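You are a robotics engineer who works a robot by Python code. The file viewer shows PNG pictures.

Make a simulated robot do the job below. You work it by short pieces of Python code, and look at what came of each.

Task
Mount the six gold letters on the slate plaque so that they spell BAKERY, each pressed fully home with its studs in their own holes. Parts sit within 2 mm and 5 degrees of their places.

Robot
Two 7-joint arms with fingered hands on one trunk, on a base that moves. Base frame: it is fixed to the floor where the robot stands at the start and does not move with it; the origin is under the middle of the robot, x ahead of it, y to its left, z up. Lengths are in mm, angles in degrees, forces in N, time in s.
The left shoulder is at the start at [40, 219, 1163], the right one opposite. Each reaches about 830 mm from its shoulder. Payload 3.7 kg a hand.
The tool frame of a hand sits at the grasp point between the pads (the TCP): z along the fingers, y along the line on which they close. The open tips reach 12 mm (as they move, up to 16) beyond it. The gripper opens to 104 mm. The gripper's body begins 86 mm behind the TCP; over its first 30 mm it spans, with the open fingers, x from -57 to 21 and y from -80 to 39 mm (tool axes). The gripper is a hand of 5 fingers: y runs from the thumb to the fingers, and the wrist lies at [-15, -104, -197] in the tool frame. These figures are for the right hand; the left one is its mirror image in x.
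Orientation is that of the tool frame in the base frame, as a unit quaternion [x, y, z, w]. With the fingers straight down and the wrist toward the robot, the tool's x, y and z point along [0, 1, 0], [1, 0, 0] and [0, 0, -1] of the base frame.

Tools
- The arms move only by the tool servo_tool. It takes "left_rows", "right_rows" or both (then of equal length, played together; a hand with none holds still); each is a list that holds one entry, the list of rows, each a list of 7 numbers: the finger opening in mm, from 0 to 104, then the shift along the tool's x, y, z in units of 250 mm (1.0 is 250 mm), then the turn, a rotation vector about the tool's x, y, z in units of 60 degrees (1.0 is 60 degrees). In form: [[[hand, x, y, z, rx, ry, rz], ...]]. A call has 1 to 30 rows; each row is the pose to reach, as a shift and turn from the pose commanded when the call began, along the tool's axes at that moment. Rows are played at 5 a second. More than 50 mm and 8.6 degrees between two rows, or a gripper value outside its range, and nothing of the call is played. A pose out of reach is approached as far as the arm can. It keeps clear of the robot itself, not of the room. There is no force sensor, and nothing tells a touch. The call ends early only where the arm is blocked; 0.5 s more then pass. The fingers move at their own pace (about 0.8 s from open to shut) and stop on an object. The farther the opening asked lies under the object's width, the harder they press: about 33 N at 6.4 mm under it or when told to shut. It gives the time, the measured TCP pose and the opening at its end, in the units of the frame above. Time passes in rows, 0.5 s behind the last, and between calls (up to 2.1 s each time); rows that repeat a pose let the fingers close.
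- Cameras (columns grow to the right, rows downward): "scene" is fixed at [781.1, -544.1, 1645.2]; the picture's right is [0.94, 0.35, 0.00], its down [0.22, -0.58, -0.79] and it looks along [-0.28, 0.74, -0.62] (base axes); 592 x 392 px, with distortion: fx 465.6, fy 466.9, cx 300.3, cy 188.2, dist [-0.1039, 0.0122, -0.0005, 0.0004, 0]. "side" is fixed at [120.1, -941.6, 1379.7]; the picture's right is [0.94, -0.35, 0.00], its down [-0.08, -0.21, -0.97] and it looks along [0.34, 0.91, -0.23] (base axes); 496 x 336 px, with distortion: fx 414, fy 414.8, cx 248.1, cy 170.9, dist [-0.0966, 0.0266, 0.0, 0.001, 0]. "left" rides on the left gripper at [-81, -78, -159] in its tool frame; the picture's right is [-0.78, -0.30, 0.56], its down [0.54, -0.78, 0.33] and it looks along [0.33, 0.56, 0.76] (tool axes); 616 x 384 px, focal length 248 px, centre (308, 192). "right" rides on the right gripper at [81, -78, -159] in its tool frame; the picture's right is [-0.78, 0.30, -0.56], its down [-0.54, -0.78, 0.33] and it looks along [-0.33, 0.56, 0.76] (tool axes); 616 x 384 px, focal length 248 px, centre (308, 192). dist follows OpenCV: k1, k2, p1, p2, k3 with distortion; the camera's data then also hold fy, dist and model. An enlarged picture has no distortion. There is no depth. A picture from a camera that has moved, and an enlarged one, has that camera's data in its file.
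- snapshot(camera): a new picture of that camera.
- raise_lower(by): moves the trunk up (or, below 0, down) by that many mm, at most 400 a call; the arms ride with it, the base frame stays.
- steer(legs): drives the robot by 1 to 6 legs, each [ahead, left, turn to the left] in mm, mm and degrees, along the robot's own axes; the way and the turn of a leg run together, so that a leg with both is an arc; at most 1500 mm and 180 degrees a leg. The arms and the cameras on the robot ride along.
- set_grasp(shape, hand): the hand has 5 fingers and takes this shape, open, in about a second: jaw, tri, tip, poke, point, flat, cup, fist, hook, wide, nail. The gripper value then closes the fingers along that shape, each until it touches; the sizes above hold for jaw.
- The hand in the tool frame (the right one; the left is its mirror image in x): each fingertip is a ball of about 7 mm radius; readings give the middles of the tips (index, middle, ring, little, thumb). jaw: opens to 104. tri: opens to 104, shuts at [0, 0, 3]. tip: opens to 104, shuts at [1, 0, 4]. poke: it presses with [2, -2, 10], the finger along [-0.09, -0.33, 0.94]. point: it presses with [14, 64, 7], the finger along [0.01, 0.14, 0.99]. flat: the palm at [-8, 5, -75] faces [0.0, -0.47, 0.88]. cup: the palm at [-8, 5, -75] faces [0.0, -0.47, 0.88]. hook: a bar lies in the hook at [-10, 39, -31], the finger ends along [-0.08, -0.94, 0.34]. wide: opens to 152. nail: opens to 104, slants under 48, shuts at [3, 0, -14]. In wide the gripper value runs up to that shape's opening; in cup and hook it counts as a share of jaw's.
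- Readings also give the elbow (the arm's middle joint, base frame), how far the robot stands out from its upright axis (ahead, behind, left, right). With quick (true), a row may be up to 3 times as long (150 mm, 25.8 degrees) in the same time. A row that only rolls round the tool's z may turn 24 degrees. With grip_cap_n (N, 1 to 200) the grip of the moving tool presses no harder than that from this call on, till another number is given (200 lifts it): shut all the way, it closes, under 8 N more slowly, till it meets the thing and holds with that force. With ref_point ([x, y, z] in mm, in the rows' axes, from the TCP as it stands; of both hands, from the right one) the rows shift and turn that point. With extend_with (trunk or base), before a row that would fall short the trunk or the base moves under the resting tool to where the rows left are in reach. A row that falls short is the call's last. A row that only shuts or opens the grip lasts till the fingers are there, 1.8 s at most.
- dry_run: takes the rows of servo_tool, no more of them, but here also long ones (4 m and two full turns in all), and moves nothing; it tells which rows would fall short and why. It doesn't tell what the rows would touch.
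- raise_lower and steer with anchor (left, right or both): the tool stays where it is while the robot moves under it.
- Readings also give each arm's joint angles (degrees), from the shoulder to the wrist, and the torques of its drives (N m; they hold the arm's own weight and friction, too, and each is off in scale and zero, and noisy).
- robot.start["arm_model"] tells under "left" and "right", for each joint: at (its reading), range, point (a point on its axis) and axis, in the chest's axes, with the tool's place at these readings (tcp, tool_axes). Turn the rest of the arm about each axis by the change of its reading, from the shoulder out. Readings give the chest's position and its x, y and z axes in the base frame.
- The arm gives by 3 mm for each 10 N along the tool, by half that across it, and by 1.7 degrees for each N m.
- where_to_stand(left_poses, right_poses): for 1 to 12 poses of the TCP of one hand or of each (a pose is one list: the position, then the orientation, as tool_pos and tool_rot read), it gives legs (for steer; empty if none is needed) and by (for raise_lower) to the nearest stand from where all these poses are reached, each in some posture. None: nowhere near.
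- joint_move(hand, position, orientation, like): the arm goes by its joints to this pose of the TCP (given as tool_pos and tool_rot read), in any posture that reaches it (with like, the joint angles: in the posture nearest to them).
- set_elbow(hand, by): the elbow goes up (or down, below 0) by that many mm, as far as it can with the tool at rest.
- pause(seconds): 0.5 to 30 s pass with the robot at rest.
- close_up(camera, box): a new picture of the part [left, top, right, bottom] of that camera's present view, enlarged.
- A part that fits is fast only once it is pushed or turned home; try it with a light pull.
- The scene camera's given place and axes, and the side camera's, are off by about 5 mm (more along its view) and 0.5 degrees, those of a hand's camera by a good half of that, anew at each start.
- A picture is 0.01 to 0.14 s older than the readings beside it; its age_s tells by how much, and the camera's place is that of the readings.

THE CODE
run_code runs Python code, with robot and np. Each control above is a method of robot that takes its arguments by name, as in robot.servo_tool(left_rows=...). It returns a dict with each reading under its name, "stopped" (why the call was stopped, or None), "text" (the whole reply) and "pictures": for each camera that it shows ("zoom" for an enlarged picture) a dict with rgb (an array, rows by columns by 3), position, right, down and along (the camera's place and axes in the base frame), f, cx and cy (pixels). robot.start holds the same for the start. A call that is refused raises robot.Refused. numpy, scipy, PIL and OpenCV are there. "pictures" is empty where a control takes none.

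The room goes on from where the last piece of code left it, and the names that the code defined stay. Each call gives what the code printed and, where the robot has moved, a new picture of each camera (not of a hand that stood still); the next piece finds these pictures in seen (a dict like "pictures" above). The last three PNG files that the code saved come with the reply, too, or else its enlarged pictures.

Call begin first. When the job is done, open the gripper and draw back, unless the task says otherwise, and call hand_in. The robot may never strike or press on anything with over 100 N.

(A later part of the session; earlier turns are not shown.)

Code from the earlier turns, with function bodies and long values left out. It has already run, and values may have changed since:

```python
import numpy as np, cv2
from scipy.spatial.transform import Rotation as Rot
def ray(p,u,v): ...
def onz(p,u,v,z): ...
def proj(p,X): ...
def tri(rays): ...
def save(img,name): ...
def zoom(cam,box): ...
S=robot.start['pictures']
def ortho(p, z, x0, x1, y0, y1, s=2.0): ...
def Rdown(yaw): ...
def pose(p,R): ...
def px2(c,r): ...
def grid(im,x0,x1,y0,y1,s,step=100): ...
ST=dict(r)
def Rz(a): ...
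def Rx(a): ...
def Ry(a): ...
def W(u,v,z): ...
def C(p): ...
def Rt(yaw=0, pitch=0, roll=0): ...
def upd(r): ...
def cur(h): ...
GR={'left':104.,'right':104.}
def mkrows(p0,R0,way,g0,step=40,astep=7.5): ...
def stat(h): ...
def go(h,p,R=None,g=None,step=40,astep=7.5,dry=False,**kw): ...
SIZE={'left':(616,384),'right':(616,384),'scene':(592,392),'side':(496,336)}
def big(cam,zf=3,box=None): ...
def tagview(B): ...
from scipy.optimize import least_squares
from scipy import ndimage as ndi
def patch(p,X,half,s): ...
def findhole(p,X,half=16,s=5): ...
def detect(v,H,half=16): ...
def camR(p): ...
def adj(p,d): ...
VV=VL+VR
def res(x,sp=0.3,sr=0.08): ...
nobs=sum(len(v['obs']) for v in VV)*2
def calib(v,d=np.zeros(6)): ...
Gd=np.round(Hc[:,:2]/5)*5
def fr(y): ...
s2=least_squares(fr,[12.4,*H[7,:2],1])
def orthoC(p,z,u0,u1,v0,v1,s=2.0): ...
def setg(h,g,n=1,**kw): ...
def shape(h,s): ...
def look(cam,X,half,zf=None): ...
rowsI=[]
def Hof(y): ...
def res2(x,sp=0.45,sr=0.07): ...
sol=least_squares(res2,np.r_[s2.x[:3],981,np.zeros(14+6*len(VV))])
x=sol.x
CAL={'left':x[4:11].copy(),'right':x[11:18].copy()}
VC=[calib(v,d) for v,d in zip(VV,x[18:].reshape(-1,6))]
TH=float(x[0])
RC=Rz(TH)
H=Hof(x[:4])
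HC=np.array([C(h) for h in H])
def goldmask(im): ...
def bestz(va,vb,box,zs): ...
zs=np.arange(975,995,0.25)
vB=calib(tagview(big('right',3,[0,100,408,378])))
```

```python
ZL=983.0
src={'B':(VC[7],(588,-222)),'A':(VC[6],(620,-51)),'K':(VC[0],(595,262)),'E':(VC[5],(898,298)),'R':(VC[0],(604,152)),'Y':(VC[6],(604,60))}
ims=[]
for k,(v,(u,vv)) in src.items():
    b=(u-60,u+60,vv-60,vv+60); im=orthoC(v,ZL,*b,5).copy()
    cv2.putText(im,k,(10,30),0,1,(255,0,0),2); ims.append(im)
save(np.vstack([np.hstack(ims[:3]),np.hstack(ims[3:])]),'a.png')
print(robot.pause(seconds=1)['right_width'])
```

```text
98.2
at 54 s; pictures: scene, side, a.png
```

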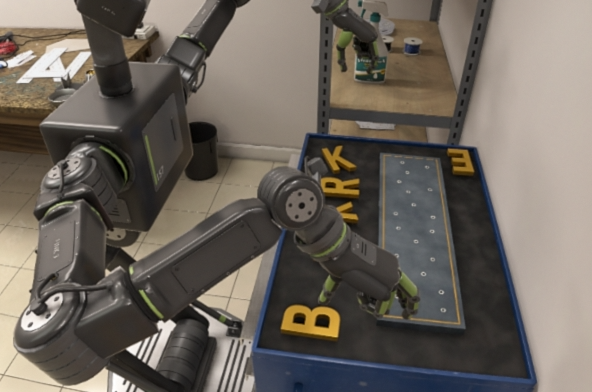

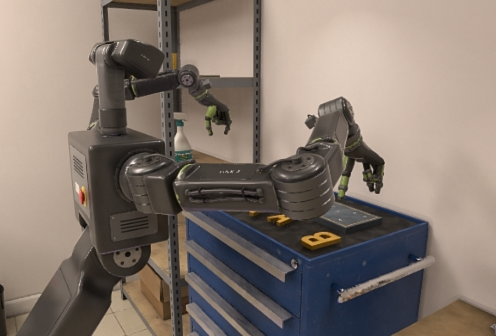

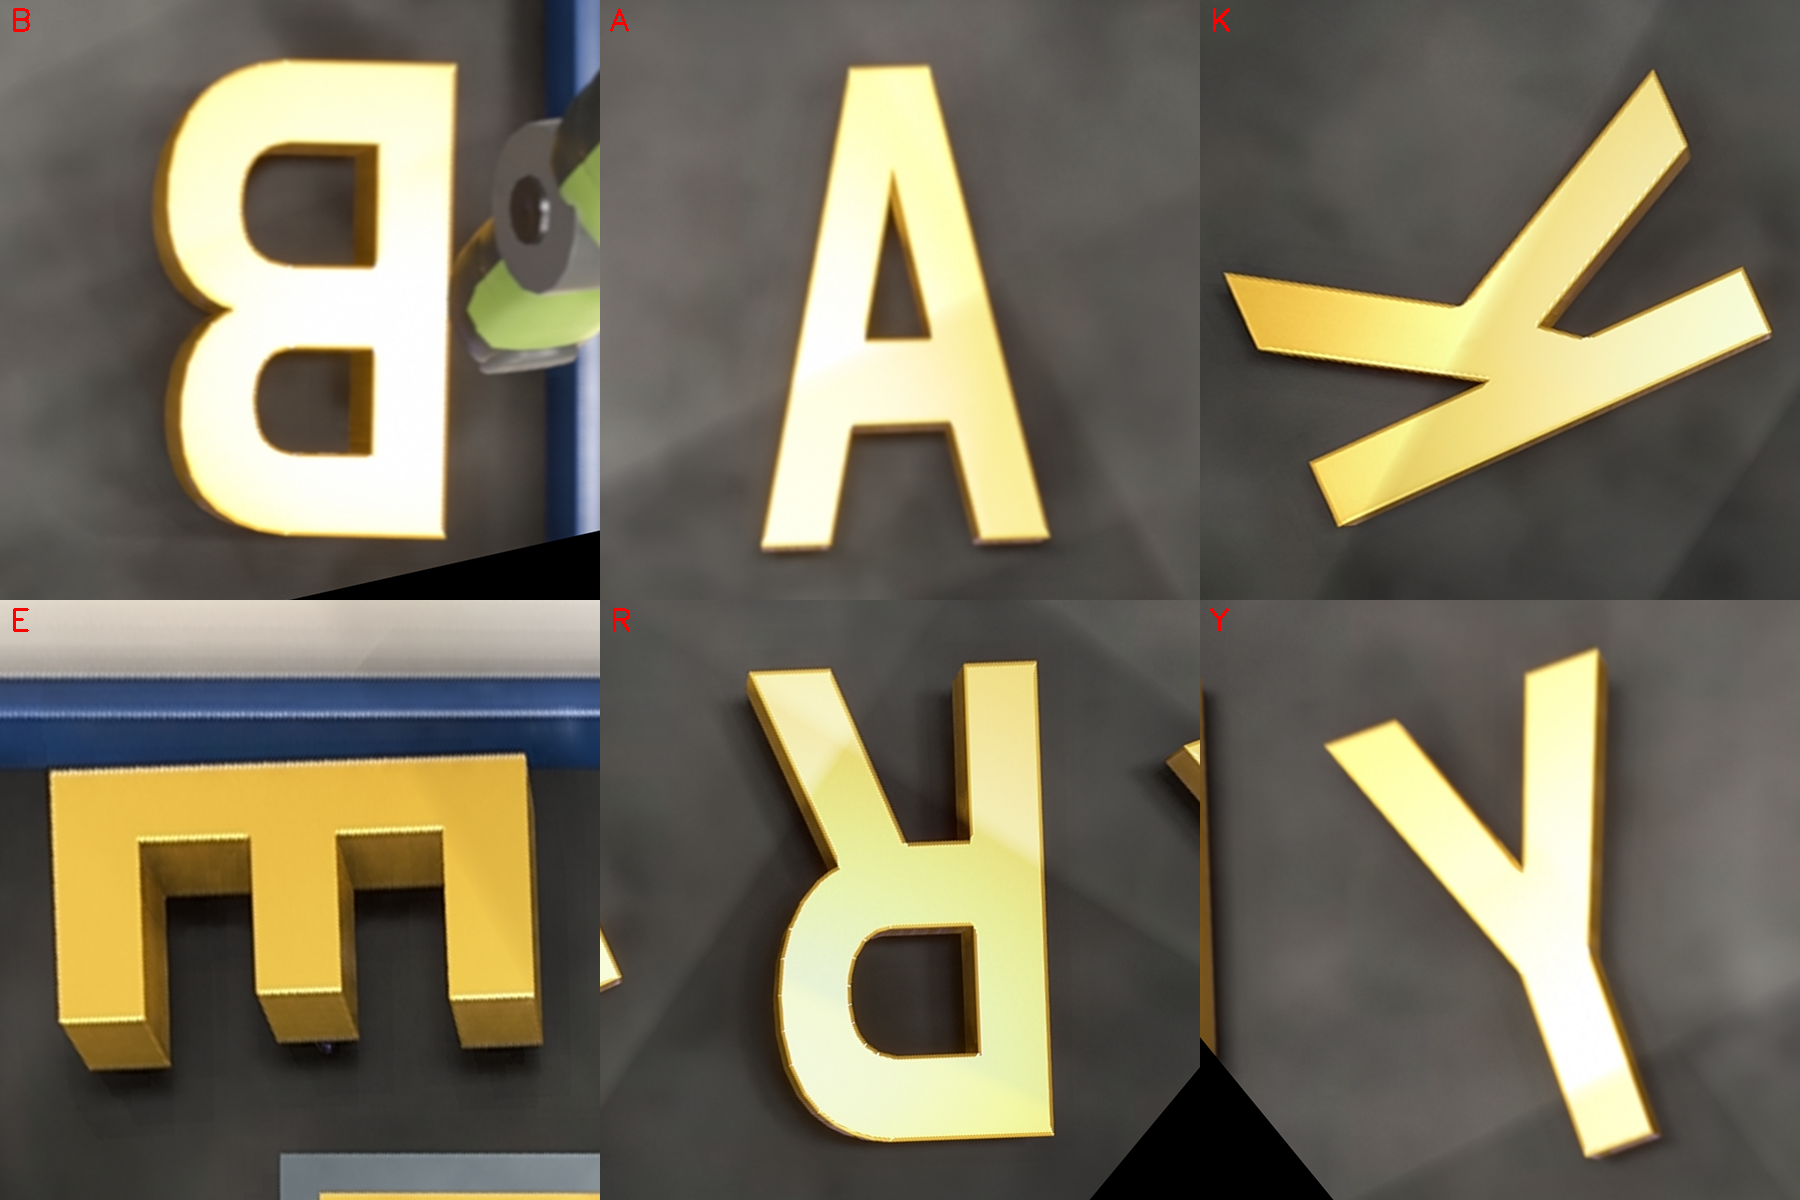

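```python
raw={'B':([[(457,64),(444,538),(290,536),(262,532),(232,521),(207,500),(190,472),(181,440),(180,405),(184,375),(196,345),(212,324),(233,309),(208,295),(188,272),(174,243),(167,205),(168,170),(178,135),(197,103),(224,78),(256,64),(288,60)],
 [(378,144),(376,267),(290,265),(268,259),(252,244),(243,222),(241,195),(244,172),(256,153),(276,142)],[(373,349),(371,456),(298,454),(275,447),(261,432),(254,405),(257,378),(268,358),(290,347)]],(0,0),178.4),
'A':([[(848,66),(931,65),(1050,538),(976,540),(949,423),(852,425),(832,545),(760,546)],[(893,170),(931,339),(866,340)]],(600,0),1.7),
'K':([[(1225,273),(1465,305),(1652,69),(1689,148),(1540,326),(1586,338),(1743,267),(1772,332),(1339,526),(1310,462),(1490,381),(1258,349)]],(1200,0),114.2),
'E':([[(50,770),(526,754),(533,996),(450,999),(444,829),(336,833),(341,991),(257,994),(250,835),(138,839),(144,1020),(59,1023)]],(0,600),-88.0),
'R':([[(748,672),(831,668),(905,843),(971,841),(964,663),(1037,660),(1054,1135),(892,1141),(862,1138),(832,1124),(806,1098),(788,1064),(779,1025),(777,985),(780,950),(790,918),(808,890),(838,868)],[(973,925),(980,1055),(895,1058),(876,1054),(860,1040),(851,1018),(849,985),(853,960),(866,938),(890,928)]],(600,600),182.1),
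'Y':([[(1325,744),(1395,718),(1523,872),(1525,675),(1598,648),(1590,948),(1655,1134),(1586,1159),(1520,973)]],(1200,600),19.4)}
def RL(yaw): return Rz(TH+yaw-90)   # letter frame: x right, y up, z out of the face; origin on top face
def area(P): return 0.5*np.sum(P[:,0]*np.roll(P[:,1],-1)-P[:,1]*np.roll(P[:,0],-1))
POLY={};LP={}
for k,(polys,(oc,orow),yaw) in raw.items():
    u,vv=src[k][1]
    Pw=[np.array([W(u+60-(r_-orow)/5,vv+60-(c_-oc)/5,ZL) for c_,r_ in P]) for P in polys]
    R=RL(yaw); Q=[(P@R)[:,:2] for P in Pw]; c=(Q[0].max(0)+Q[0].min(0))/2
    Q=[q-c for q in Q]; Q=[q if (area(q)>0)==(i==0) else q[::-1] for i,q in enumerate(Q)]
    POLY[k]=Q; LP[k]=(R@np.r_[c,ZL],R)
def samples(Q,ds=1.5,m=1.2):
    pts=[];nr=[];idx=[];off=0
    for P in Q:
        n=len(P)
        for i in range(n):
            a,b=P[i],P[(i+1)%n]; L=np.linalg.norm(b-a); t=(b-a)/L
            ss=np.linspace(m,L-m,max(2,int((L-2*m)/ds)+1))
            for s in ss: pts.append(a+t*s); nr.append([t[1],-t[0]]); idx.append((off+i,off+(i+1)%n,s/L))
        off+=n
    return np.array(pts),np.array(nr),np.array(idx)
def samp(img,uv): return cv2.remap(img,uv[...,0].astype(np.float32),uv[...,1].astype(np.float32),cv2.INTER_LINEAR)
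def prep(v):
    if 'fl' not in v: v['fl']=cv2.GaussianBlur(v['rgb'].astype(np.float32),(0,0),0.7)
    return v['fl']
def edges(v,pts,nr,p,R,rng):
    """search in the face's plane along the outward normal; returns offsets (mm), weights, pixels"""
    img=prep(v); ds=0.1; s=np.arange(-rng-1.5,rng+1.5+1e-6,ds)
    P2=pts[:,None,:]+nr[:,None,:]*s[None,:,None]
    P3=np.concatenate([P2,np.full(P2.shape[:2]+(1,),-0.2)],-1)@R.T+p
    uv=proj(v,P3.reshape(-1,3)).reshape(P3.shape[:2]+(2,)); col=samp(img,uv)
    hh,ww=img.shape[:2]; ok=(uv.min((1,2))>1)&(uv[...,0].max(1)<ww-2)&(uv[...,1].max(1)<hh-2)
    I=0.6*col[...,0]+0.4*col[...,1]
    g=-ndi.gaussian_filter1d(I,2.5,axis=1,order=1)/ds
    gold=(col[...,0]>110)&(col[...,0]>=col[...,1]*0.93)&((col[...,0]-col[...,2]>35)|(col[...,0]>235))
    gin=np.roll(gold,12,axis=1)
    sc=g*gin*np.exp(-0.5*(s/(rng*1.0))**2)*(np.abs(s)<=rng)
    j=sc.argmax(1); ii=np.arange(len(j)); w=(g[ii,j]>18)&ok&(sc[ii,j]>0)&(np.abs(s[j])<rng-0.15)
    return s[j],w,uv[ii,j]
def planeres(v,uv,pts,nr,p,R):
    d=np.outer((uv[:,0]-v['cx'])/v['f'],v['right'])+np.outer((uv[:,1]-v['cy'])/v['f'],v['down'])+v['along']
    o=R.T@(v['position']-p); d=d@R; X=o+d*((-0.2-o[2])/d[:,2])[:,None]
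    return ((X[:,:2]-pts)*nr).sum(1)
def track(k,views,p,R,dof=6,rngs=(5,3,2,1.2,1.0),prior=(5,5,5,5,5,5),verbose=True):
    pts,nr,_=samples(POLY[k]); p0,R0=p.copy(),R.copy(); y=np.zeros(6)
    free=[0,1,2,3,4,5] if dof==6 else ([0,1,5] if dof==3 else [0,1,2,5])
    def P_(yy):
        y=np.zeros(6); y[free]=yy; return p0+R0@y[:3],R0@Rot.from_rotvec(np.radians(y[3:])).as_matrix()
    yy=np.zeros(len(free))
    for rng in rngs:
        p,R=P_(yy); E=[edges(v,pts,nr,p,R,rng) for v in views]
        def f(yy):
            p,R=P_(yy); return np.concatenate([planeres(v,uv[w],pts[w],nr[w],p,R) for v,(o,w,uv) in zip(views,E)]+[0.5*yy/np.array(prior)[free]])
        s=least_squares(f,yy,loss='cauchy',f_scale=max(0.25,rng/6)); yy=s.x
    p,R=P_(yy)
    if verbose: print(k,'n',[int(e[1].sum()) for e in E],'of',len(pts),'mad %.2f'%np.median(np.abs(s.fun)),'d',yy.round(2),lstr(p,R))
    return p,R
def lstr(p,R):
    Rc=RC.T@R; return 'uvz %s yaw %.2f tilt(u,v) %s'%(C(p).round(2),np.degrees(np.arctan2(Rc[1,1],Rc[0,1])),np.degrees(Rc[:2,2]).round(2))
TK=13.0
HI={k:list(range(3*i,3*i+3)) for i,k in enumerate('BAKERY')}
CEN={k:np.array([HC[7][0],HC[7][1]+140-80*i]) for i,k in enumerate('BAKERY')}
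STUD={k:np.array([[-(HC[j][1]-CEN[k][1]),HC[j][0]-CEN[k][0]] for j in HI[k]]).round(1) for k in 'BAKERY'}
def overlay(v,k,p,R,crop=True,sc=1.0,studs=True,SL=9.0):
    im=v['rgb'].copy(); allp=[]
    for z,colr in((0,(255,0,0)),(-TK,(0,160,255))):
        for P in POLY[k]:
            uv=proj(v,np.c_[P,np.full(len(P),z)]@R.T+p); allp.append(uv)
            cv2.polylines(im,[(uv*16).round().astype(np.int32)],True,colr,1,cv2.LINE_AA,4)
    if studs:
        for s in STUD[k]:
            uv=proj(v,np.array([[*s,-TK],[*s,-TK-SL]])@R.T+p); allp.append(uv)
            cv2.polylines(im,[(uv*16).round().astype(np.int32)],False,(0,255,0),1,cv2.LINE_AA,4)
    if crop:
        a=np.vstack(allp); lo=np.maximum(a.min(0)-25,0).astype(int); hi=(a.max(0)+25).astype(int); im=im[lo[1]:hi[1],lo[0]:hi[0]]
    return im if sc==1 else cv2.resize(im,None,fx=sc,fy=sc,interpolation=cv2.INTER_CUBIC)
def tile(ims,ncol=3,size=(600,600)):
    out=[]
    for im in ims:
        s=min(size[0]/im.shape[1],size[1]/im.shape[0]); r_=cv2.resize(im,None,fx=s,fy=s,interpolation=cv2.INTER_CUBIC if s>1 else cv2.INTER_AREA)[:size[1],:size[0]]
        c=np.zeros((size[1],size[0],3),np.uint8); c[:r_.shape[0],:r_.shape[1]]=r_; out.append(c)
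    while len(out)%ncol: out.append(np.zeros_like(out[0]))
    return np.vstack([np.hstack(out[i:i+ncol]) for i in range(0,len(out),ncol)])
LV={'B':[VC[7],vB,VC[8]],'A':[VC[6],VC[7],VC[11],VC[8]],'K':[VC[0],VC[1],VC[4]],'E':[VC[0],VC[5],VC[3]],'R':[VC[0],VC[4],VC[1]],'Y':[VC[6],VC[11],VC[4]]}
for k in 'BAKERY': LP[k]=track(k,LV[k],*LP[k],dof=4,rngs=(2,1.2,1))
print(STUD)
save(tile([overlay(LV[k][0],k,*LP[k]) for k in 'BAKERY']),'a.png')
for k in 'BAKERY': print(k,POLY[k][0].round(1).tolist())
```

```text
B n [266, 72, 184] of 266 mad 0.10 d [ 0.17 -0.1  -0.09  0.17] uvz [ 588.48 -223.34  982.91] yaw 178.57 tilt(u,v) [0. 0.]
A n [250, 248, 250, 219] of 250 mad 0.20 d [-0.11  0.1  -0.45  0.11] uvz [619.34 -50.47 982.55] yaw 1.81 tilt(u,v) [0. 0.]
K n [281, 281, 176] of 281 mad 0.10 d [0.11 0.16 0.16 0.06] uvz [595.5  263.02 983.16] yaw 114.26 tilt(u,v) [0. 0.]
E n [268, 268, 256] of 268 mad 0.10 d [ 0.04 -0.08  0.01  0.09] uvz [900.31 299.6  983.01] yaw -87.91 tilt(u,v) [0. 0.]
R n [272, 272, 187] of 272 mad 0.10 d [ 0.01 -0.04 -0.1   0.01] uvz [603.47 151.77 982.9 ] yaw -177.89 tilt(u,v) [0. 0.]
Y n [206, 201, 178] of 206 mad 0.10 d [-0.24  0.13 -0.1  -0.  ] uvz [599.87  52.13 982.9 ] yaw 19.40 tilt(u,v) [0. 0.]
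{'B': array([[-10.,  40.],
       [-20., -20.],
       [ 20., -10.]]), 'A': array([[ -0.,  40.],
       [-20., -30.],
       [ 15., -10.]]), 'K': array([[ 15.,  40.],
       [-20.,   0.],
       [ 15., -40.]]), 'E': array([[-20.,  35.],
       [-20., -35.],
       [ 15.,   0.]]), 'R': array([[-20.,  30.],
       [-20., -40.],
       [ 20.,  10.]]), 'Y': array([[-20.,  40.],
       [ 20.,  40.],
       [ -0., -40.]])}
B [[5.2, -47.5], [11.6, -46.5], [17.9, -43.5], [23.2, -38.4], [26.8, -31.9], [28.6, -24.8], [28.6, -17.8], [27.0, -10.3], [24.0, -4.6], [19.9, -0.1], [14.8, 2.6], [19.0, 5.7], [22.0, 10.0], [24.3, 16.1], [24.9, 22.1], [24.5, 29.1], [22.5, 35.4], [19.0, 40.9], [13.9, 45.0], [7.8, 47.0], [2.2, 47.6], [-28.6, 47.2], [-28.6, -47.6]]
A [[-29.0, -47.6], [-14.6, -47.8], [-9.9, -24.0], [9.5, -24.1], [14.2, -47.7], [29.0, -47.7], [8.0, 47.5], [-8.6, 47.8]]
K [[10.1, 47.6], [-14.7, 7.9], [-14.7, 47.4], [-28.8, 47.3], [-28.9, -47.6], [-14.7, -47.6], [-14.8, -13.1], [-8.8, -5.7], [11.5, -47.5], [28.9, -47.2], [1.2, 6.2], [26.7, 47.4]]
E [[25.3, -47.6], [25.3, -30.6], [-10.9, -30.5], [-10.9, -8.1], [20.9, -7.8], [20.9, 9.0], [-10.7, 9.1], [-10.8, 30.7], [23.2, 30.7], [23.2, 47.3], [-25.2, 47.6], [-25.3, -47.6]]
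R [[12.4, -7.4], [18.5, -3.2], [22.3, 2.2], [24.6, 8.5], [25.4, 15.5], [25.3, 23.5], [23.8, 31.4], [20.5, 38.3], [15.4, 43.7], [9.6, 46.7], [3.6, 47.5], [-28.8, 47.5], [-28.9, -47.5], [-14.3, -47.5], [-14.4, -11.8], [-1.2, -11.9], [12.3, -47.4], [28.9, -47.3]]
Y [[-7.4, -8.5], [-7.3, -47.9], [7.4, -47.8], [7.5, -8.4], [28.9, 47.7], [13.4, 47.4], [-0.1, 10.4], [-14.0, 47.9], [-28.9, 47.7]]
at 54 s; pictures: a.png
```

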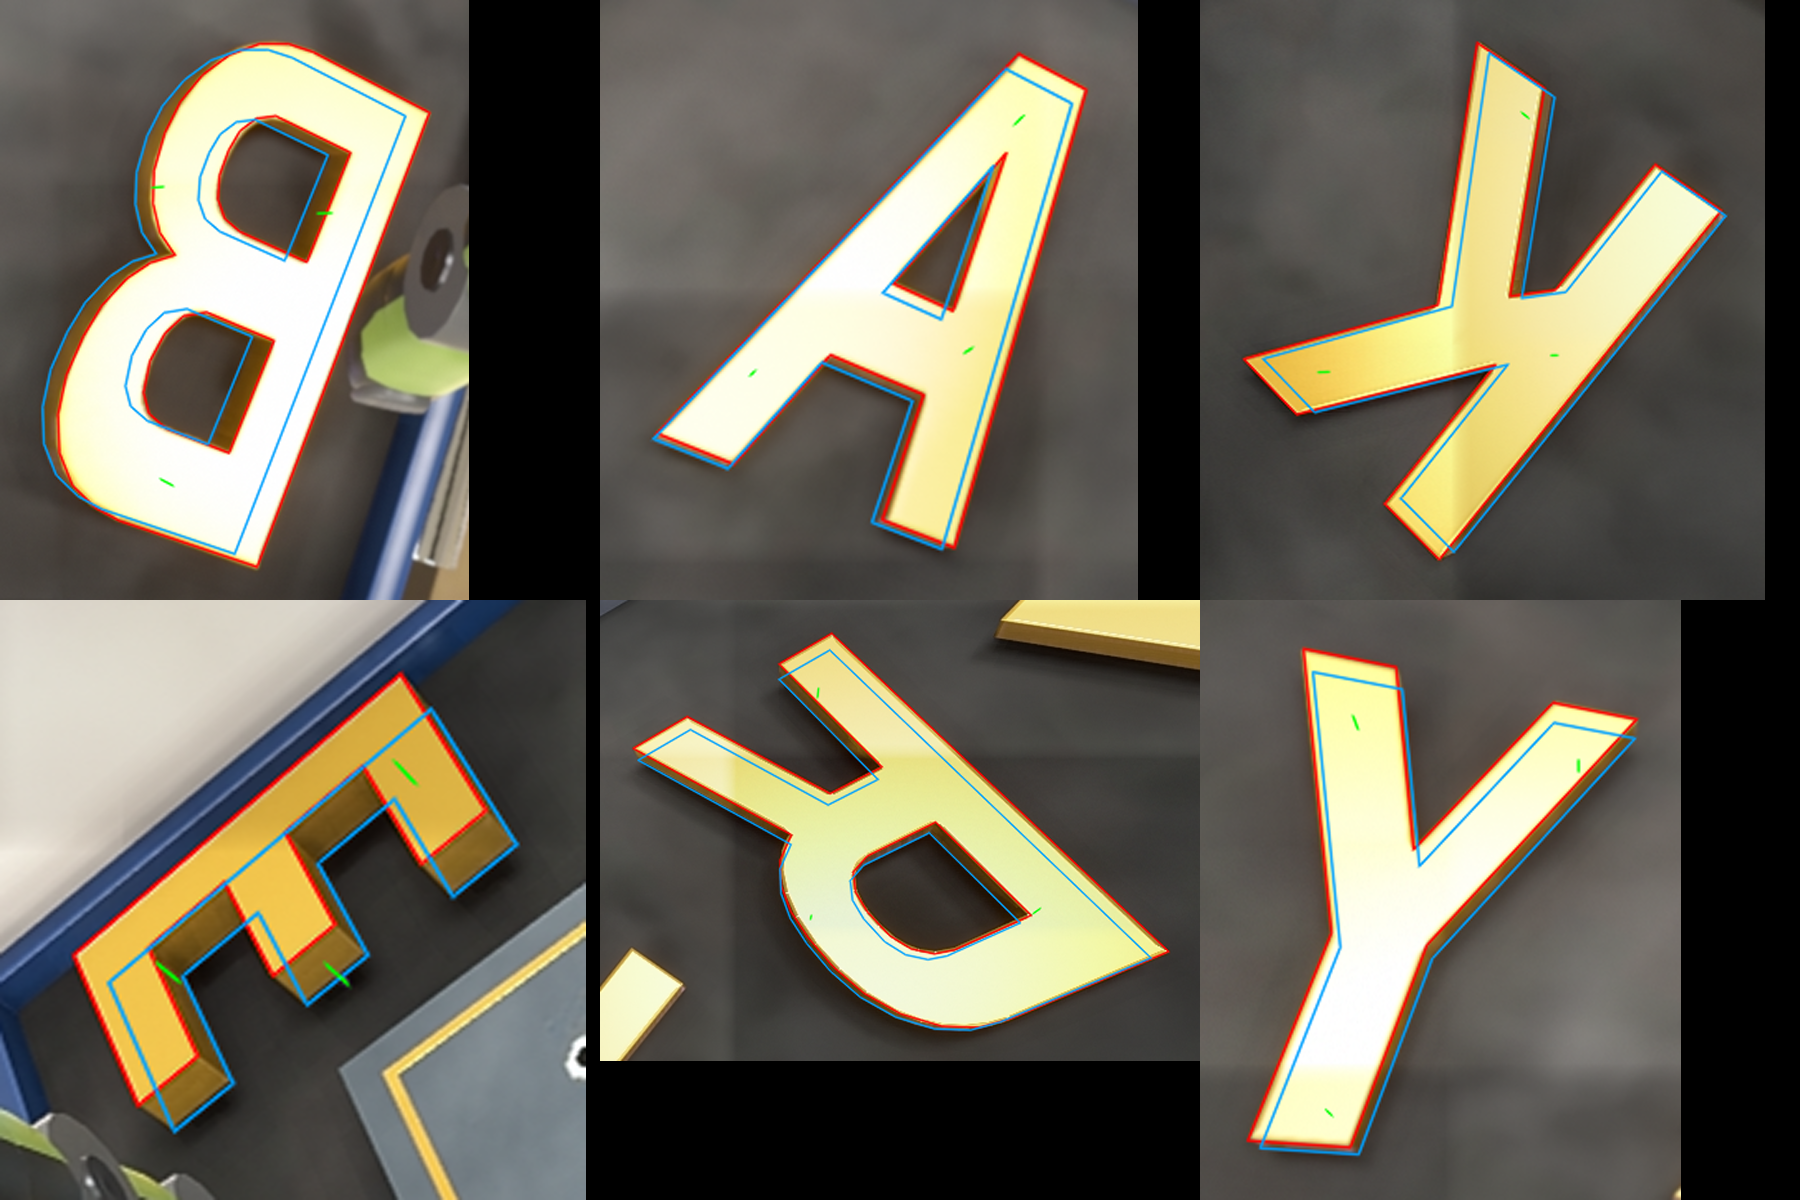

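```python
go('right',W(509,-20,1280),Rt(0))
def boxof(p,X,m=6):
    uv=proj(p,X); return [uv[:,0].min()-m,uv[:,1].min()-m,uv[:,0].max()+m,uv[:,1].max()+m]
ALLP=np.array([W(u,v,z) for u in (540,930) for v in (-255,350) for z in (960,985)])
vS=big('scene',5,boxof(S['scene'],ALLP)); vD=big('side',6,boxof(S['side'],ALLP))
print(vS['rgb'].shape,vD['rgb'].shape)
save(vS['rgb'],'a.png');save(vD['rgb'],'b.png')
```

```text
right uvz [ 510.9  -20.1 1283.6] yaw -0.1 zax [-0.004 -0.001 -1.   ] w 98.2 q [138.8, 30.0, -81.2, 104.1, -76.1, 101.4, -103.8] elb [ 371. -312. 1380.]
(1240, 1307, 3) (554, 1356, 3)
at 56 s; pictures: scene, right, side, a.png, b.png
```

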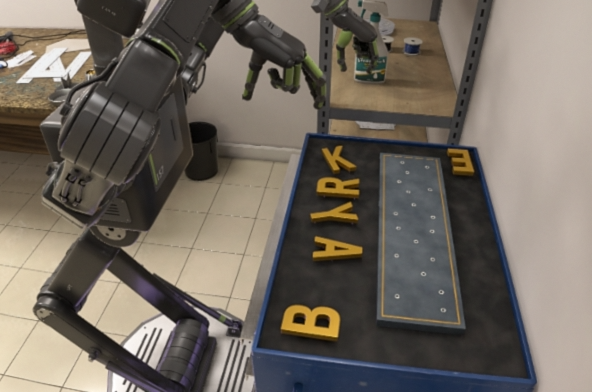

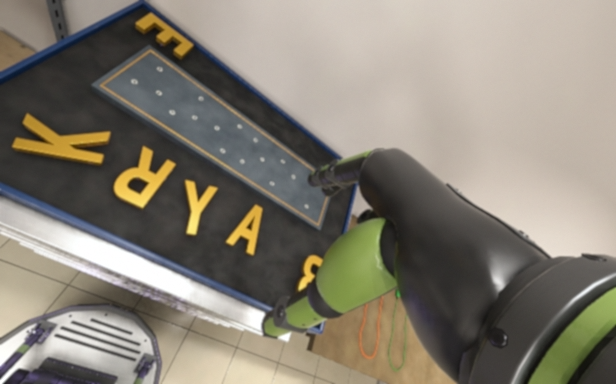

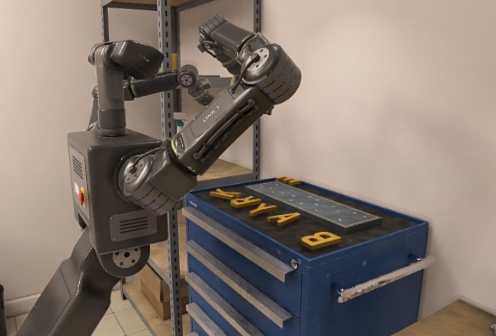

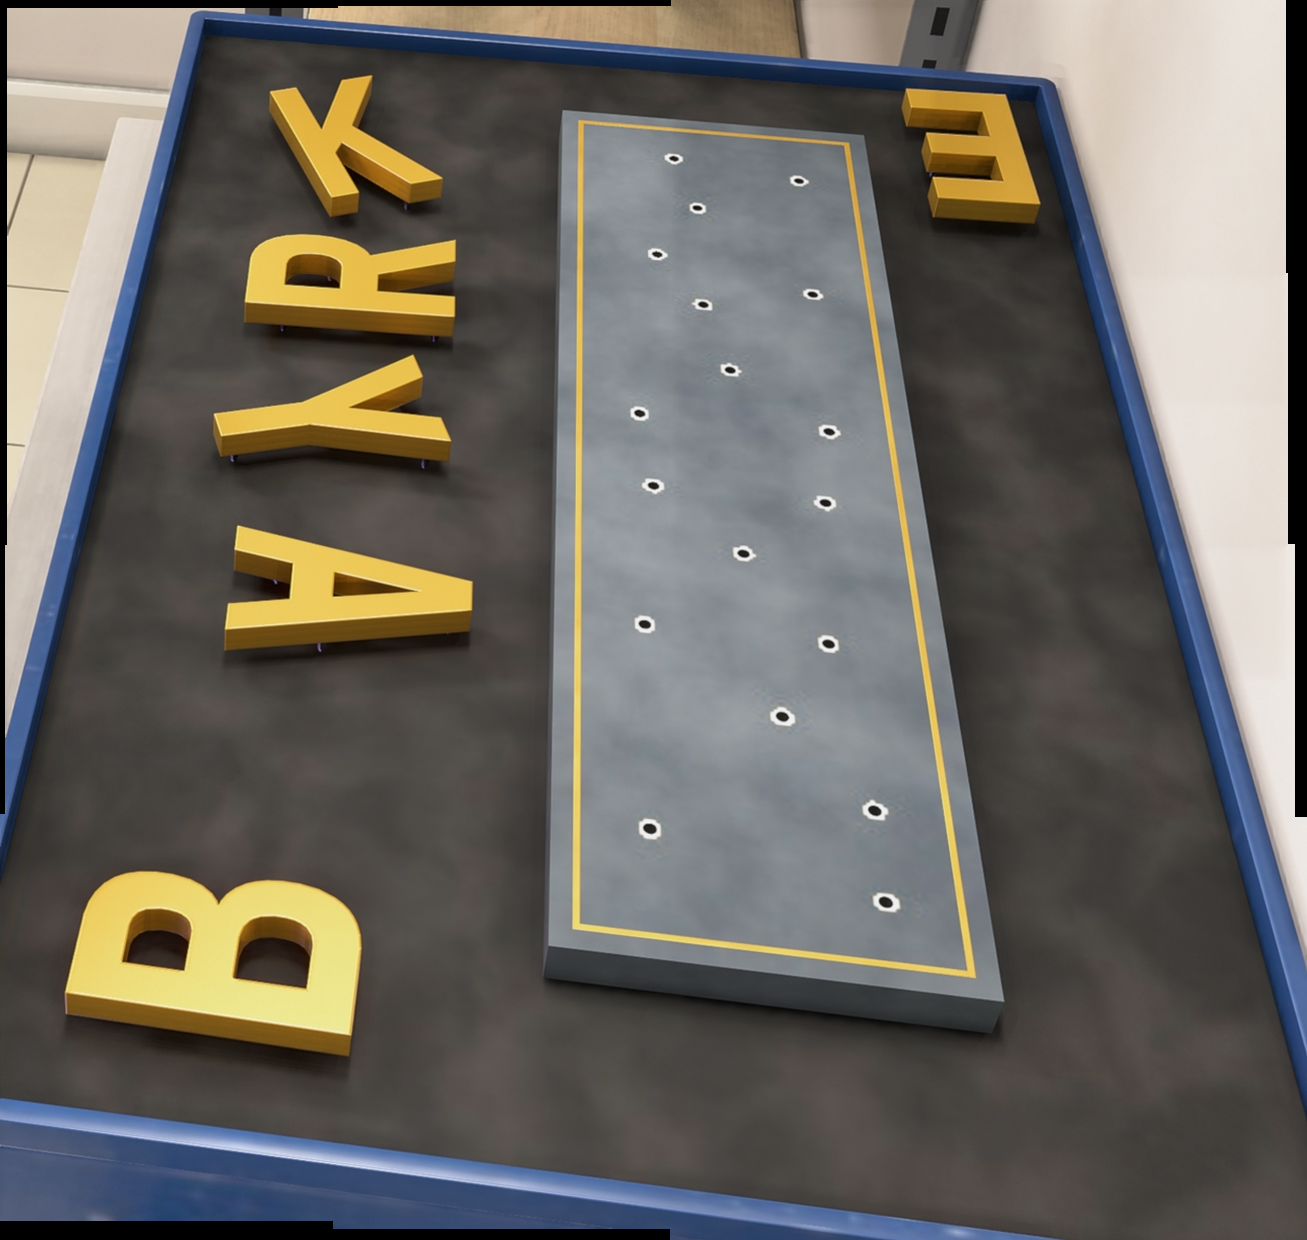

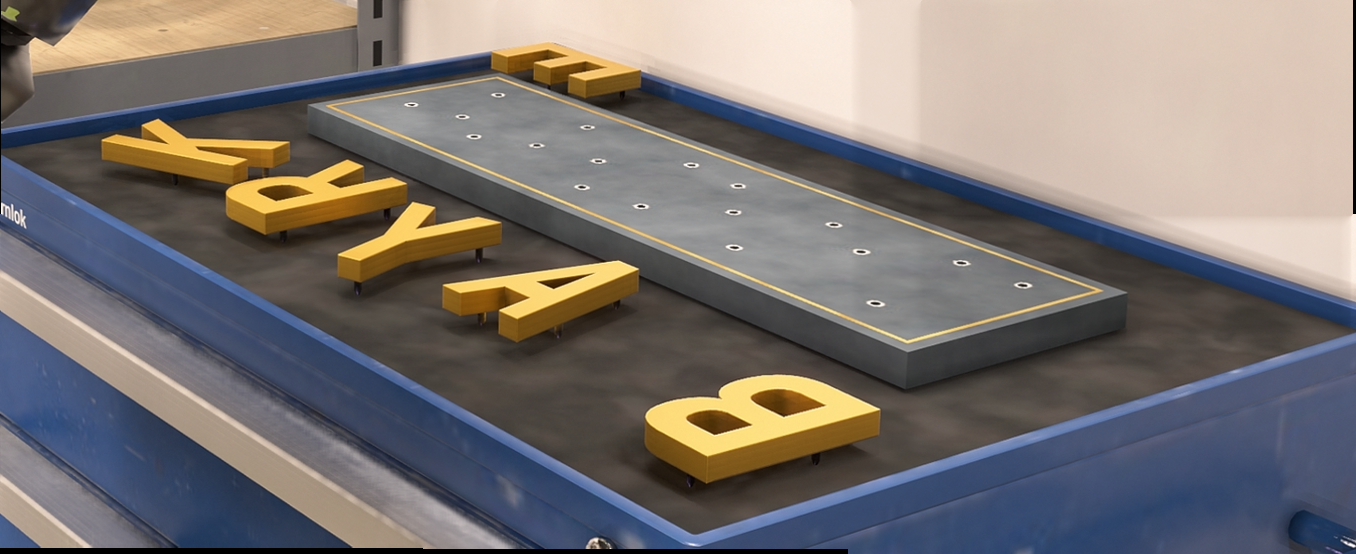

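```python
def fitcam(v,obs,Hh,prior=(6,6,8,.6,.6,.6),sig=0.25):
    ids=list(obs); uv=np.array([obs[i][0] for i in ids])
    s=least_squares(lambda d: np.r_[((proj(adj(v,d),Hh[ids])-uv)/sig).ravel(),d/np.array(prior)],np.zeros(6),loss='soft_l1',f_scale=2)
    return s.x,np.sqrt(np.mean(s.fun[:-6]**2))*sig
ptsS=[(798,181),(673,158),(697,208),(812,294),(657,254),(703,304),(829,431),(730,370),(639,413),(825,502),(653,485),(743,553),(828,644),(645,624),(782,716),(874,810),(886,902),(650,828)]
ptsD=[(498,95),(411,104),(462,117),(587,127),(474,136),(536,145),(691,165),(598,160),(582,187),(738,185),(641,206),(733,212),(833,225),(734,247),(861,251),(961,262),(1022,285),(875,303)]
for v,pp in ((vS,ptsS),(vD,ptsD)):
    d,e=fitcam(v,{i:(np.array(p_,float),) for i,p_ in enumerate(pp)},H,sig=0.5); print(d.round(2),e)
    q=adj(v,d); o=detect(q,H,9); print(len(o))
    if len(o)>14:
        d,e=fitcam(v,o,H); print(d.round(2),e)
    CAL[v['cam']]=np.r_[d,0]
cS,cD=calib(vS),calib(vD)
TK=12.0
save(tile([overlay(cD,k,*LP[k],SL=10) for k in 'BAKERY'],size=(620,330)),'a.png')
save(tile([overlay(cS,k,*LP[k],SL=10) for k in 'BAKERY'],size=(620,430)),'b.png')
for nm,a,b in [('plaque bottom',(993,1033),(1125,330)),('plaque top',(1004,1001),(1128,294)),('rim far corner',(1050,80),None)]:
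    if b: X,e=tri([ray(cS,*a),ray(cD,*b)]); print(nm,C(X).round(1),e)
```

```text
[-11.36  -0.2    2.68  -0.27   0.13  -0.21] 0.2916565349866069
18
[-10.75  -0.05   2.94  -0.27   0.1   -0.22] 0.04605949480685411
[-5.26  0.36 -0.46  0.04  0.12 -0.08] 0.3138289499142025
18
[-4.58  0.47  0.38  0.04  0.1  -0.09] 0.07757137533695294
plaque bottom [ 850.  -206.2  960.9] [0.27315922758047523, 0.27315922758030164]
plaque top [ 849.3 -206.8  979.8] [0.3006292313900166, 0.3006292313900882]
at 56 s; pictures: a.png, b.png
```

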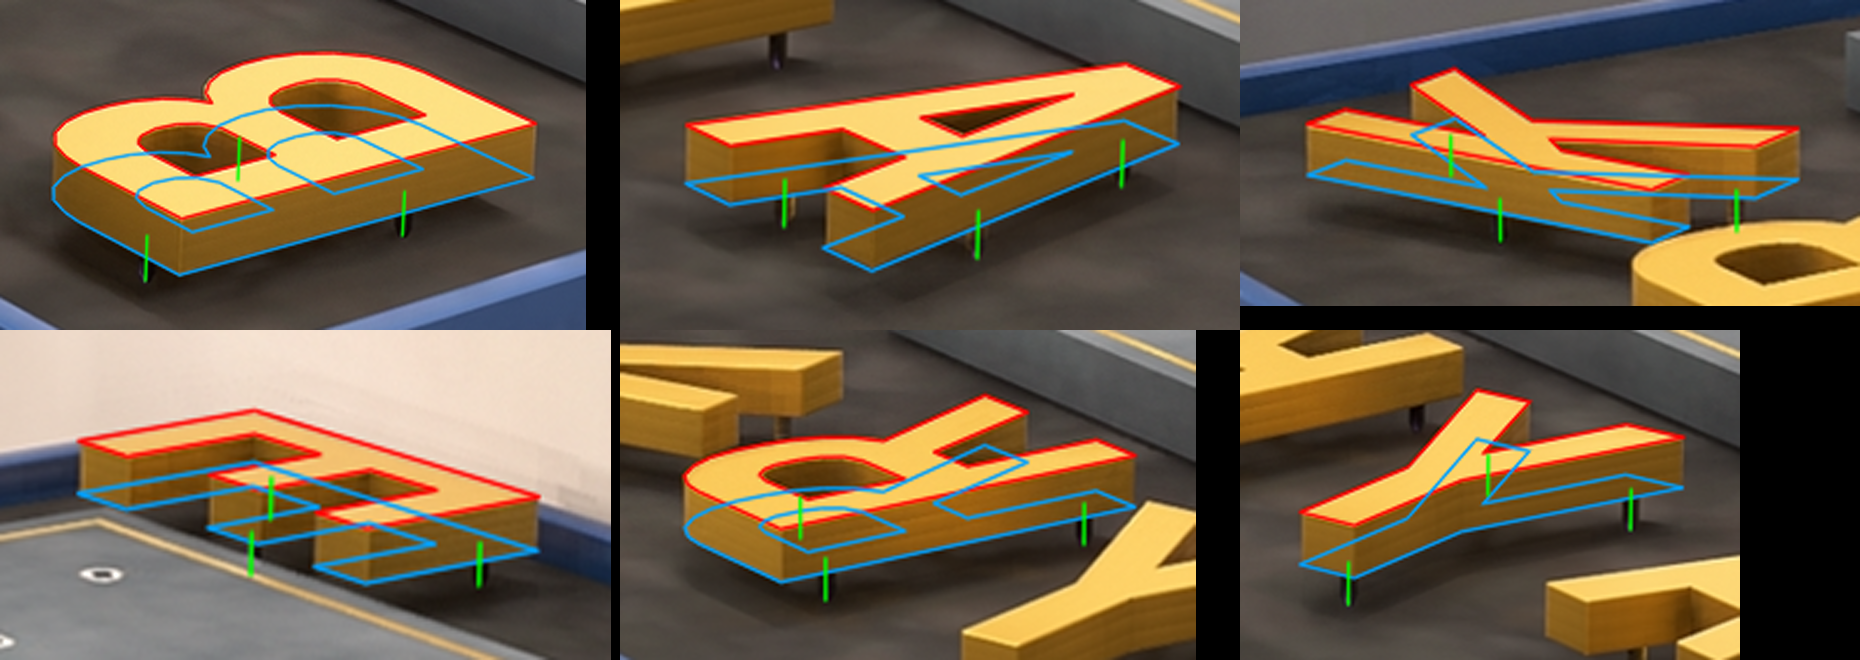

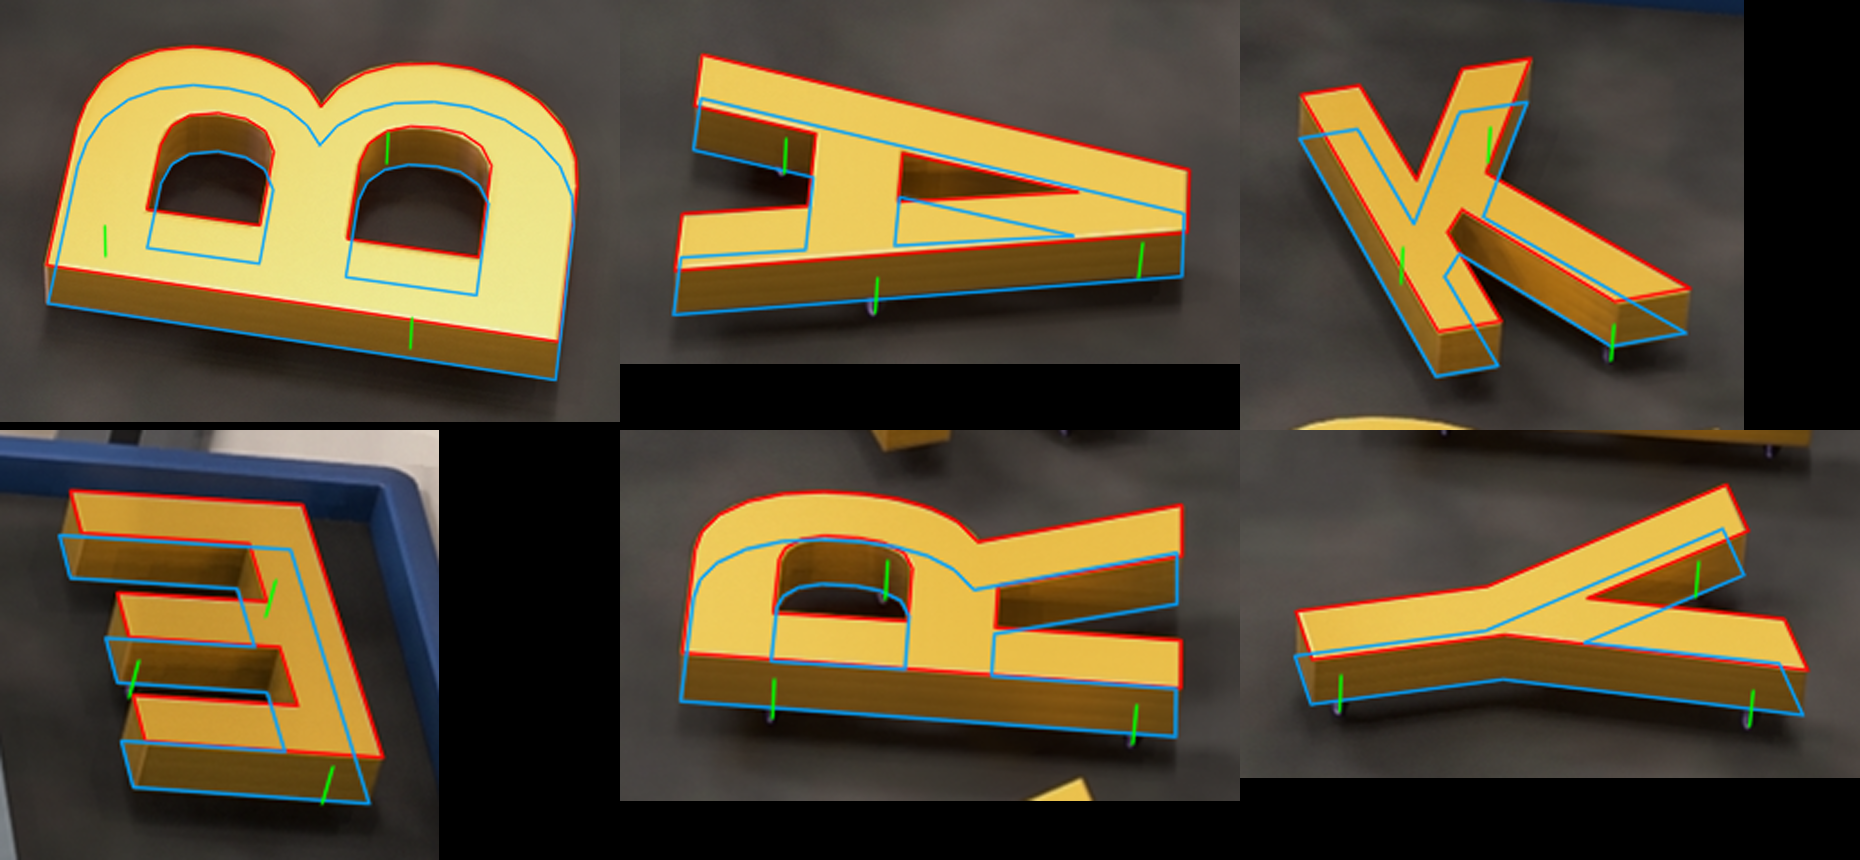

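```python
AM=robot.start['arm_model']
def chest():
    return np.array(ST['chest position'],float),np.array(ST['chest axes'],float).T
def fk(h,q,ch=None):
    m=AM[h]; cp,cR=ch or chest(); R=np.eye(3); t=np.zeros(3); pts=[];axs=[]
    for i in range(7):
        a=np.array(m['axis'][i]); a=a/np.linalg.norm(a); p=np.array(m['point'][i])
        pts.append(cR@(R@p+t)+cp); axs.append(cR@R@a)
        Ri=Rot.from_rotvec(a*np.radians(q[i]-m['at'][i])).as_matrix()
        t=R@(p-Ri@p)+t; R=R@Ri
    return cR@(R@np.array(m['tcp'])+t)+cp,cR@R@np.array(m['tool_axes']).T,np.array(pts),np.array(axs)
for h in('left','right'):
    p,R,pts,_=fk(h,ST[h+'_joint angles']); print(h,(p-cur(h)[0]).round(1),np.degrees(Rot.from_matrix(R.T@cur(h)[1]).magnitude()))
def ik(h,p,R,q0,ch=None,it=60,cent=0.03):
    rg=np.array(AM[h]['range']); q=np.array(q0,float); mid=rg.mean(1); hw=(rg[:,1]-rg[:,0])/2
    for _ in range(it):
        pp,RR,pts,ax=fk(h,q,ch); e=np.r_[(p-pp)/300,Rot.from_matrix(R@RR.T).as_rotvec()]
        J=np.vstack([np.cross(ax,pp-pts).T/300,ax.T]); Jp=J.T@np.linalg.inv(J@J.T+1e-3*np.eye(6))
        dq=Jp@e+(np.eye(7)-Jp@J)@(-cent*10*((q-mid)/hw)**5)*(_<it-10)
        dq*=min(1,0.4/np.abs(dq).max()); q=np.clip(q+np.degrees(dq),rg[:,0],rg[:,1])
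    pp,RR,pts,ax=fk(h,q,ch)
    return q,np.linalg.norm(p-pp)+3*np.degrees(Rot.from_matrix(R@RR.T).magnitude()),np.min(np.minimum(q-rg[:,0],rg[:,1]-q)),C(pts[3])
rng_=np.random.default_rng(0)
def iks(h,p,R,n=14,ch=None):
    rg=np.array(AM[h]['range']); out=[]
    for _ in range(n):
        q,e,m,el=ik(h,p,R,rng_.uniform(rg[:,0],rg[:,1])*0.8+0.2*rg.mean(1),ch)
        if e<1 and not any(np.abs(q-o[0]).max()<40 for o in out): out.append((q,m,el))
    return sorted(out,key=lambda o:-o[1])
for h,u,v,yaws in [('right',588,-223,[-90,0,90,180]),('right',774,-72,[-90,0,90]),('right',774,168,[0,90]),('right',600,152,[0,90,180]),('right',596,263,[24,114]),('left',600,152,[-90,0,90,180]),('left',596,263,[-66,24,114]),('left',774,88,[-90,0]),('left',619,-50,[-90,0])]:
    for y in yaws:
        o=iks(h,W(u,v,982),Rt(y),10); print(h,u,v,y,[(a.round().astype(int).tolist(),int(m),el.round().astype(int).tolist()) for a,m,el in o[:2]])
```

```text
left [-1.3 -2.8  2.6] 0.1810463538234862
right [-1.7 -3.6  2.3] 0.19075714612807831
right 588 -223 -90 [([117, 38, -123, 109, -91, 103, -28], 12, [423, -352, 1275])]
right 588 -223 0 [([-34, 123, 26, 128, 64, -46, 75], 16, [301, -432, 1302]), ([60, 69, -52, 128, 58, -82, 54], 16, [304, -460, 1110])]
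right 588 -223 90 [([79, 65, -73, 94, -62, 80, 118], 35, [338, -448, 1142]), ([68, 62, -57, 94, 113, -85, -60], 29, [341, -442, 1114])]
right 588 -223 180 [([107, 37, -117, 76, -52, 109, 34], 5, [440, -349, 1233]), ([100, 39, -105, 76, 122, -114, -142], 0, [441, -356, 1206])]
right 774 -72 -90 [([95, -10, -108, 22, -103, 106, -64], 9, [497, -99, 1185]), ([88, -10, -73, 22, 39, -112, 112], 3, [497, -99, 1161])]
right 774 -72 0 [([99, 28, -101, 81, -113, 63, -119], 46, [473, -303, 1204]), ([75, 25, -63, 81, 45, -83, 47], 32, [474, -289, 1096])]
right 774 -72 90 [([89, 13, -78, 28, -65, 85, 103], 25, [500, -225, 1161]), ([96, -12, 111, 28, 106, 96, 76], 10, [501, -122, 1191])]
right 774 168 0 [([96, -13, -100, 44, -110, 67, -116], 9, [491, -79, 1194]), ([87, -13, -78, 44, 47, -76, 58], 9, [492, -79, 1150])]
right 774 168 90 []
right 600 152 0 [([108, -1, -105, 97, -111, 78, -77], 21, [490, -145, 1260]), ([68, -4, -66, 97, 28, -112, 74], 3, [482, -128, 1054])]
right 600 152 90 [([79, 11, -72, 84, 91, -69, -21], 34, [498, -213, 1112])]
right 600 152 180 []
right 596 263 24 [([91, -12, -88, 80, 56, -78, 71], 11, [494, -86, 1169]), ([102, -13, -100, 80, -112, 68, -103], 10, [487, -82, 1226])]
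right 596 263 114 [([91, -15, -88, 46, -59, 71, 121], 8, [490, -70, 1171])]
left 600 152 -90 [([74, 43, -64, 99, 102, -76, -37], 39, [429, 470, 1103]), ([99, 45, -100, 99, -59, 57, 135], 36, [425, 480, 1198])]
left 600 152 0 [([103, 39, -102, 124, -121, 79, -90], 20, [443, 453, 1220]), ([97, 40, -94, 124, 57, -84, 87], 20, [446, 456, 1193])]
left 600 152 90 []
left 600 152 180 [([103, 16, -111, 67, -45, 105, 48], 9, [494, 336, 1226])]
left 596 263 -66 [([64, 62, -55, 108, 97, -71, -24], 35, [345, 540, 1104]), ([95, 66, -94, 108, -71, 57, 152], 19, [339, 550, 1176])]
left 596 263 24 [([98, 53, -96, 127, 57, -93, 98], 16, [395, 510, 1189]), ([-48, 139, 43, 127, 67, -69, 111], 8, [384, 468, 1318])]
left 596 263 114 [([116, 24, -124, 93, -71, 104, -8], 10, [462, 383, 1282])]
left 774 88 -90 [([89, 5, -79, 25, -66, 81, 108], 22, [508, 274, 1163]), ([83, 2, -48, 25, 84, -88, -71], 22, [507, 263, 1142])]
left 774 88 0 [([99, 16, -102, 75, -113, 66, -113], 39, [497, 339, 1208]), ([69, 9, -52, 75, 30, -90, 45], 24, [489, 304, 1064])]
left 619 -50 -90 [([81, 11, -74, 80, 94, -68, -25], 34, [502, 310, 1122]), ([78, 10, -70, 80, -90, 72, 155], 16, [500, 305, 1106])]
left 619 -50 0 [([94, 2, -91, 94, 57, -90, 93], 24, [507, 258, 1184]), ([107, 0, -105, 94, -111, 77, -81], 22, [494, 248, 1253])]
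at 56 s; pictures: none, as the robot has not moved
```

```python
go('right',W(540,-300,1220),Rt(0))
go('left',W(540,250,1220),Rt(0))
def jm(h,p,R,like):
    q,e,m,el=ik(h,p,R,like); print('plan',q.round(),round(e,2),round(m),el.round())
    r=upd(robot.joint_move(hand=h,position=[float(a) for a in p],orientation=[float(a) for a in Rot.from_matrix(R).as_quat()],like=[float(a) for a in q]))
    if r['stopped']: print('STOPPED',r['stopped'])
    stat(h); return r
def sweep(h,q1):
    q0=np.array(ST[h+'_joint angles'])
    for t in np.linspace(0,1,9):
        p,R,pts,_=fk(h,q0+(np.array(q1)-q0)*t); print(round(t,2),'tcp',C(p).round(),'elb',C(pts[3]).round(),'wr',C(pts[5]).round())
q,e,m,el=ik('left',W(560,230,1180),Rt(-20),[105,45,-95,110,70,-90,70]); print(q,e,m,el); sweep('left',q)
```

```text
right uvz [ 536.  -295.4 1215.8] yaw 0.1 zax [ 0.005  0.009 -1.   ] w 98.2 q [128.6, 74.9, -81.5, 111.7, -85.6, 98.6, -142.8] elb [ 267. -469. 1228.]
left uvz [ 544.6  253.6 1220.5] yaw 0.5 zax [ 0.003 -0.003 -1.   ] w 45.7 q [-19.1, 129.2, 58.8, 116.7, 106.8, -77.8, 59.0] elb [ 272.  503. 1363.]
[118.99043551  57.26764012 -79.59543104 117.92806852  95.14012808
 -85.81357061  44.5151946 ] 3.6453943729709807e-13 26.071931479709292 [ 354.27039477  523.69837312 1259.08615301]
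0.0 tcp [ 543.  253. 1222.] elb [ 271.  503. 1363.] wr [ 438.  267. 1419.]
0.12 tcp [ 535.  337. 1236.] elb [ 212.  536. 1335.] wr [ 417.  345. 1426.]
0.25 tcp [ 522.  394. 1228.] elb [ 177.  561. 1288.] wr [ 397.  412. 1412.]
0.38 tcp [ 519.  415. 1205.] elb [ 171.  578. 1234.] wr [ 392.  457. 1384.]
0.5 tcp [ 528.  402. 1182.] elb [ 194.  585. 1189.] wr [ 406.  470. 1356.]
0.62 tcp [ 544.  363. 1169.] elb [ 237.  583. 1165.] wr [ 432.  452. 1341.]
0.75 tcp [ 556.  310. 1168.] elb [ 287.  571. 1170.] wr [ 458.  407. 1344.]
0.88 tcp [ 560.  261. 1173.] elb [ 331.  551. 1203.] wr [ 470.  346. 1360.]
1.0 tcp [ 560.  230. 1180.] elb [ 354.  524. 1259.] wr [ 467.  280. 1377.]
at 61 s; pictures: scene, right, left, side
```

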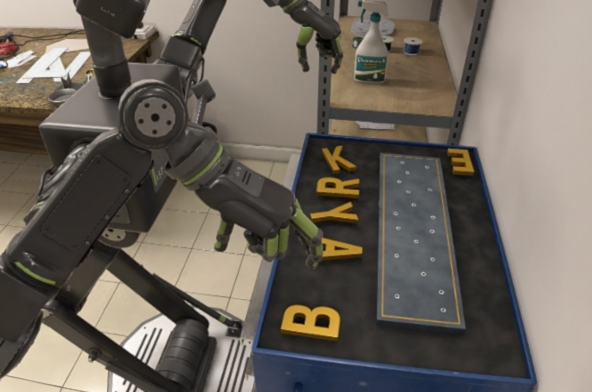

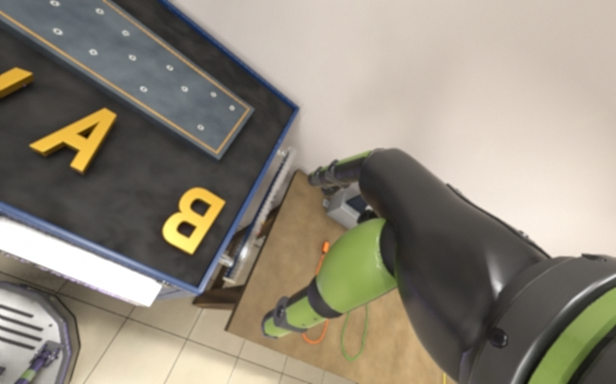

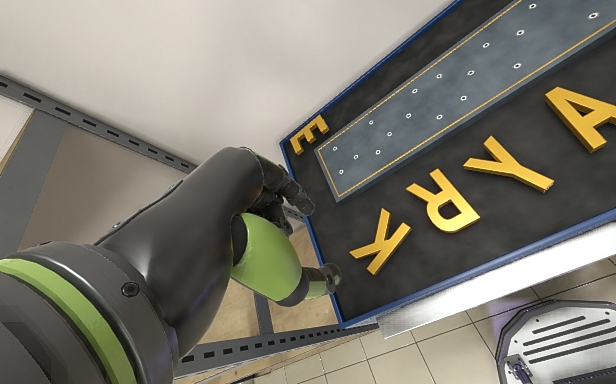

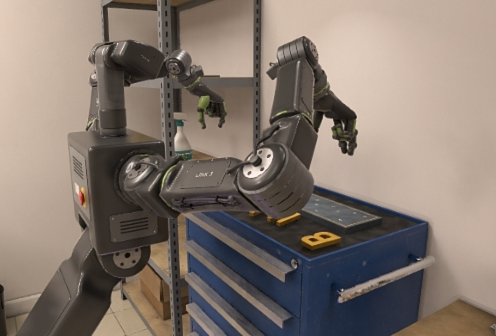

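```python
def plan_x(r1,r2):
    (o1,d1),(o2,d2)=r1,r2; t=np.linalg.solve(np.c_[d1[:2],-d2[:2]],(o2-o1)[:2]); return C(o1+d1*t[0])
post=plan_x(ray(S['scene'],324,60),ray(seen['left'],250,353)); print('front post',post.round())
print('rear post',plan_x(ray(S['scene'],475,60),ray(seen['left'],60,110)).round())
if post[1]>590:
    jm('left',W(560,230,1180),Rt(-20),q)
```

```text
front post [ 527.  629. 1089.]
rear post [ 959.  593. 1135.]
plan [119.  57. -80. 118.  95. -86.  45.] 0.0 26 [ 354.  524. 1259.]
left uvz [ 561.6  230.1 1179.3] yaw -20.0 zax [-0.005  0.002 -1.   ] w 45.7 q [115.6, 56.7, -74.9, 117.9, 94.4, -88.4, 44.7] elb [ 366.  520. 1250.]
at 65 s; pictures: scene, left, side
```

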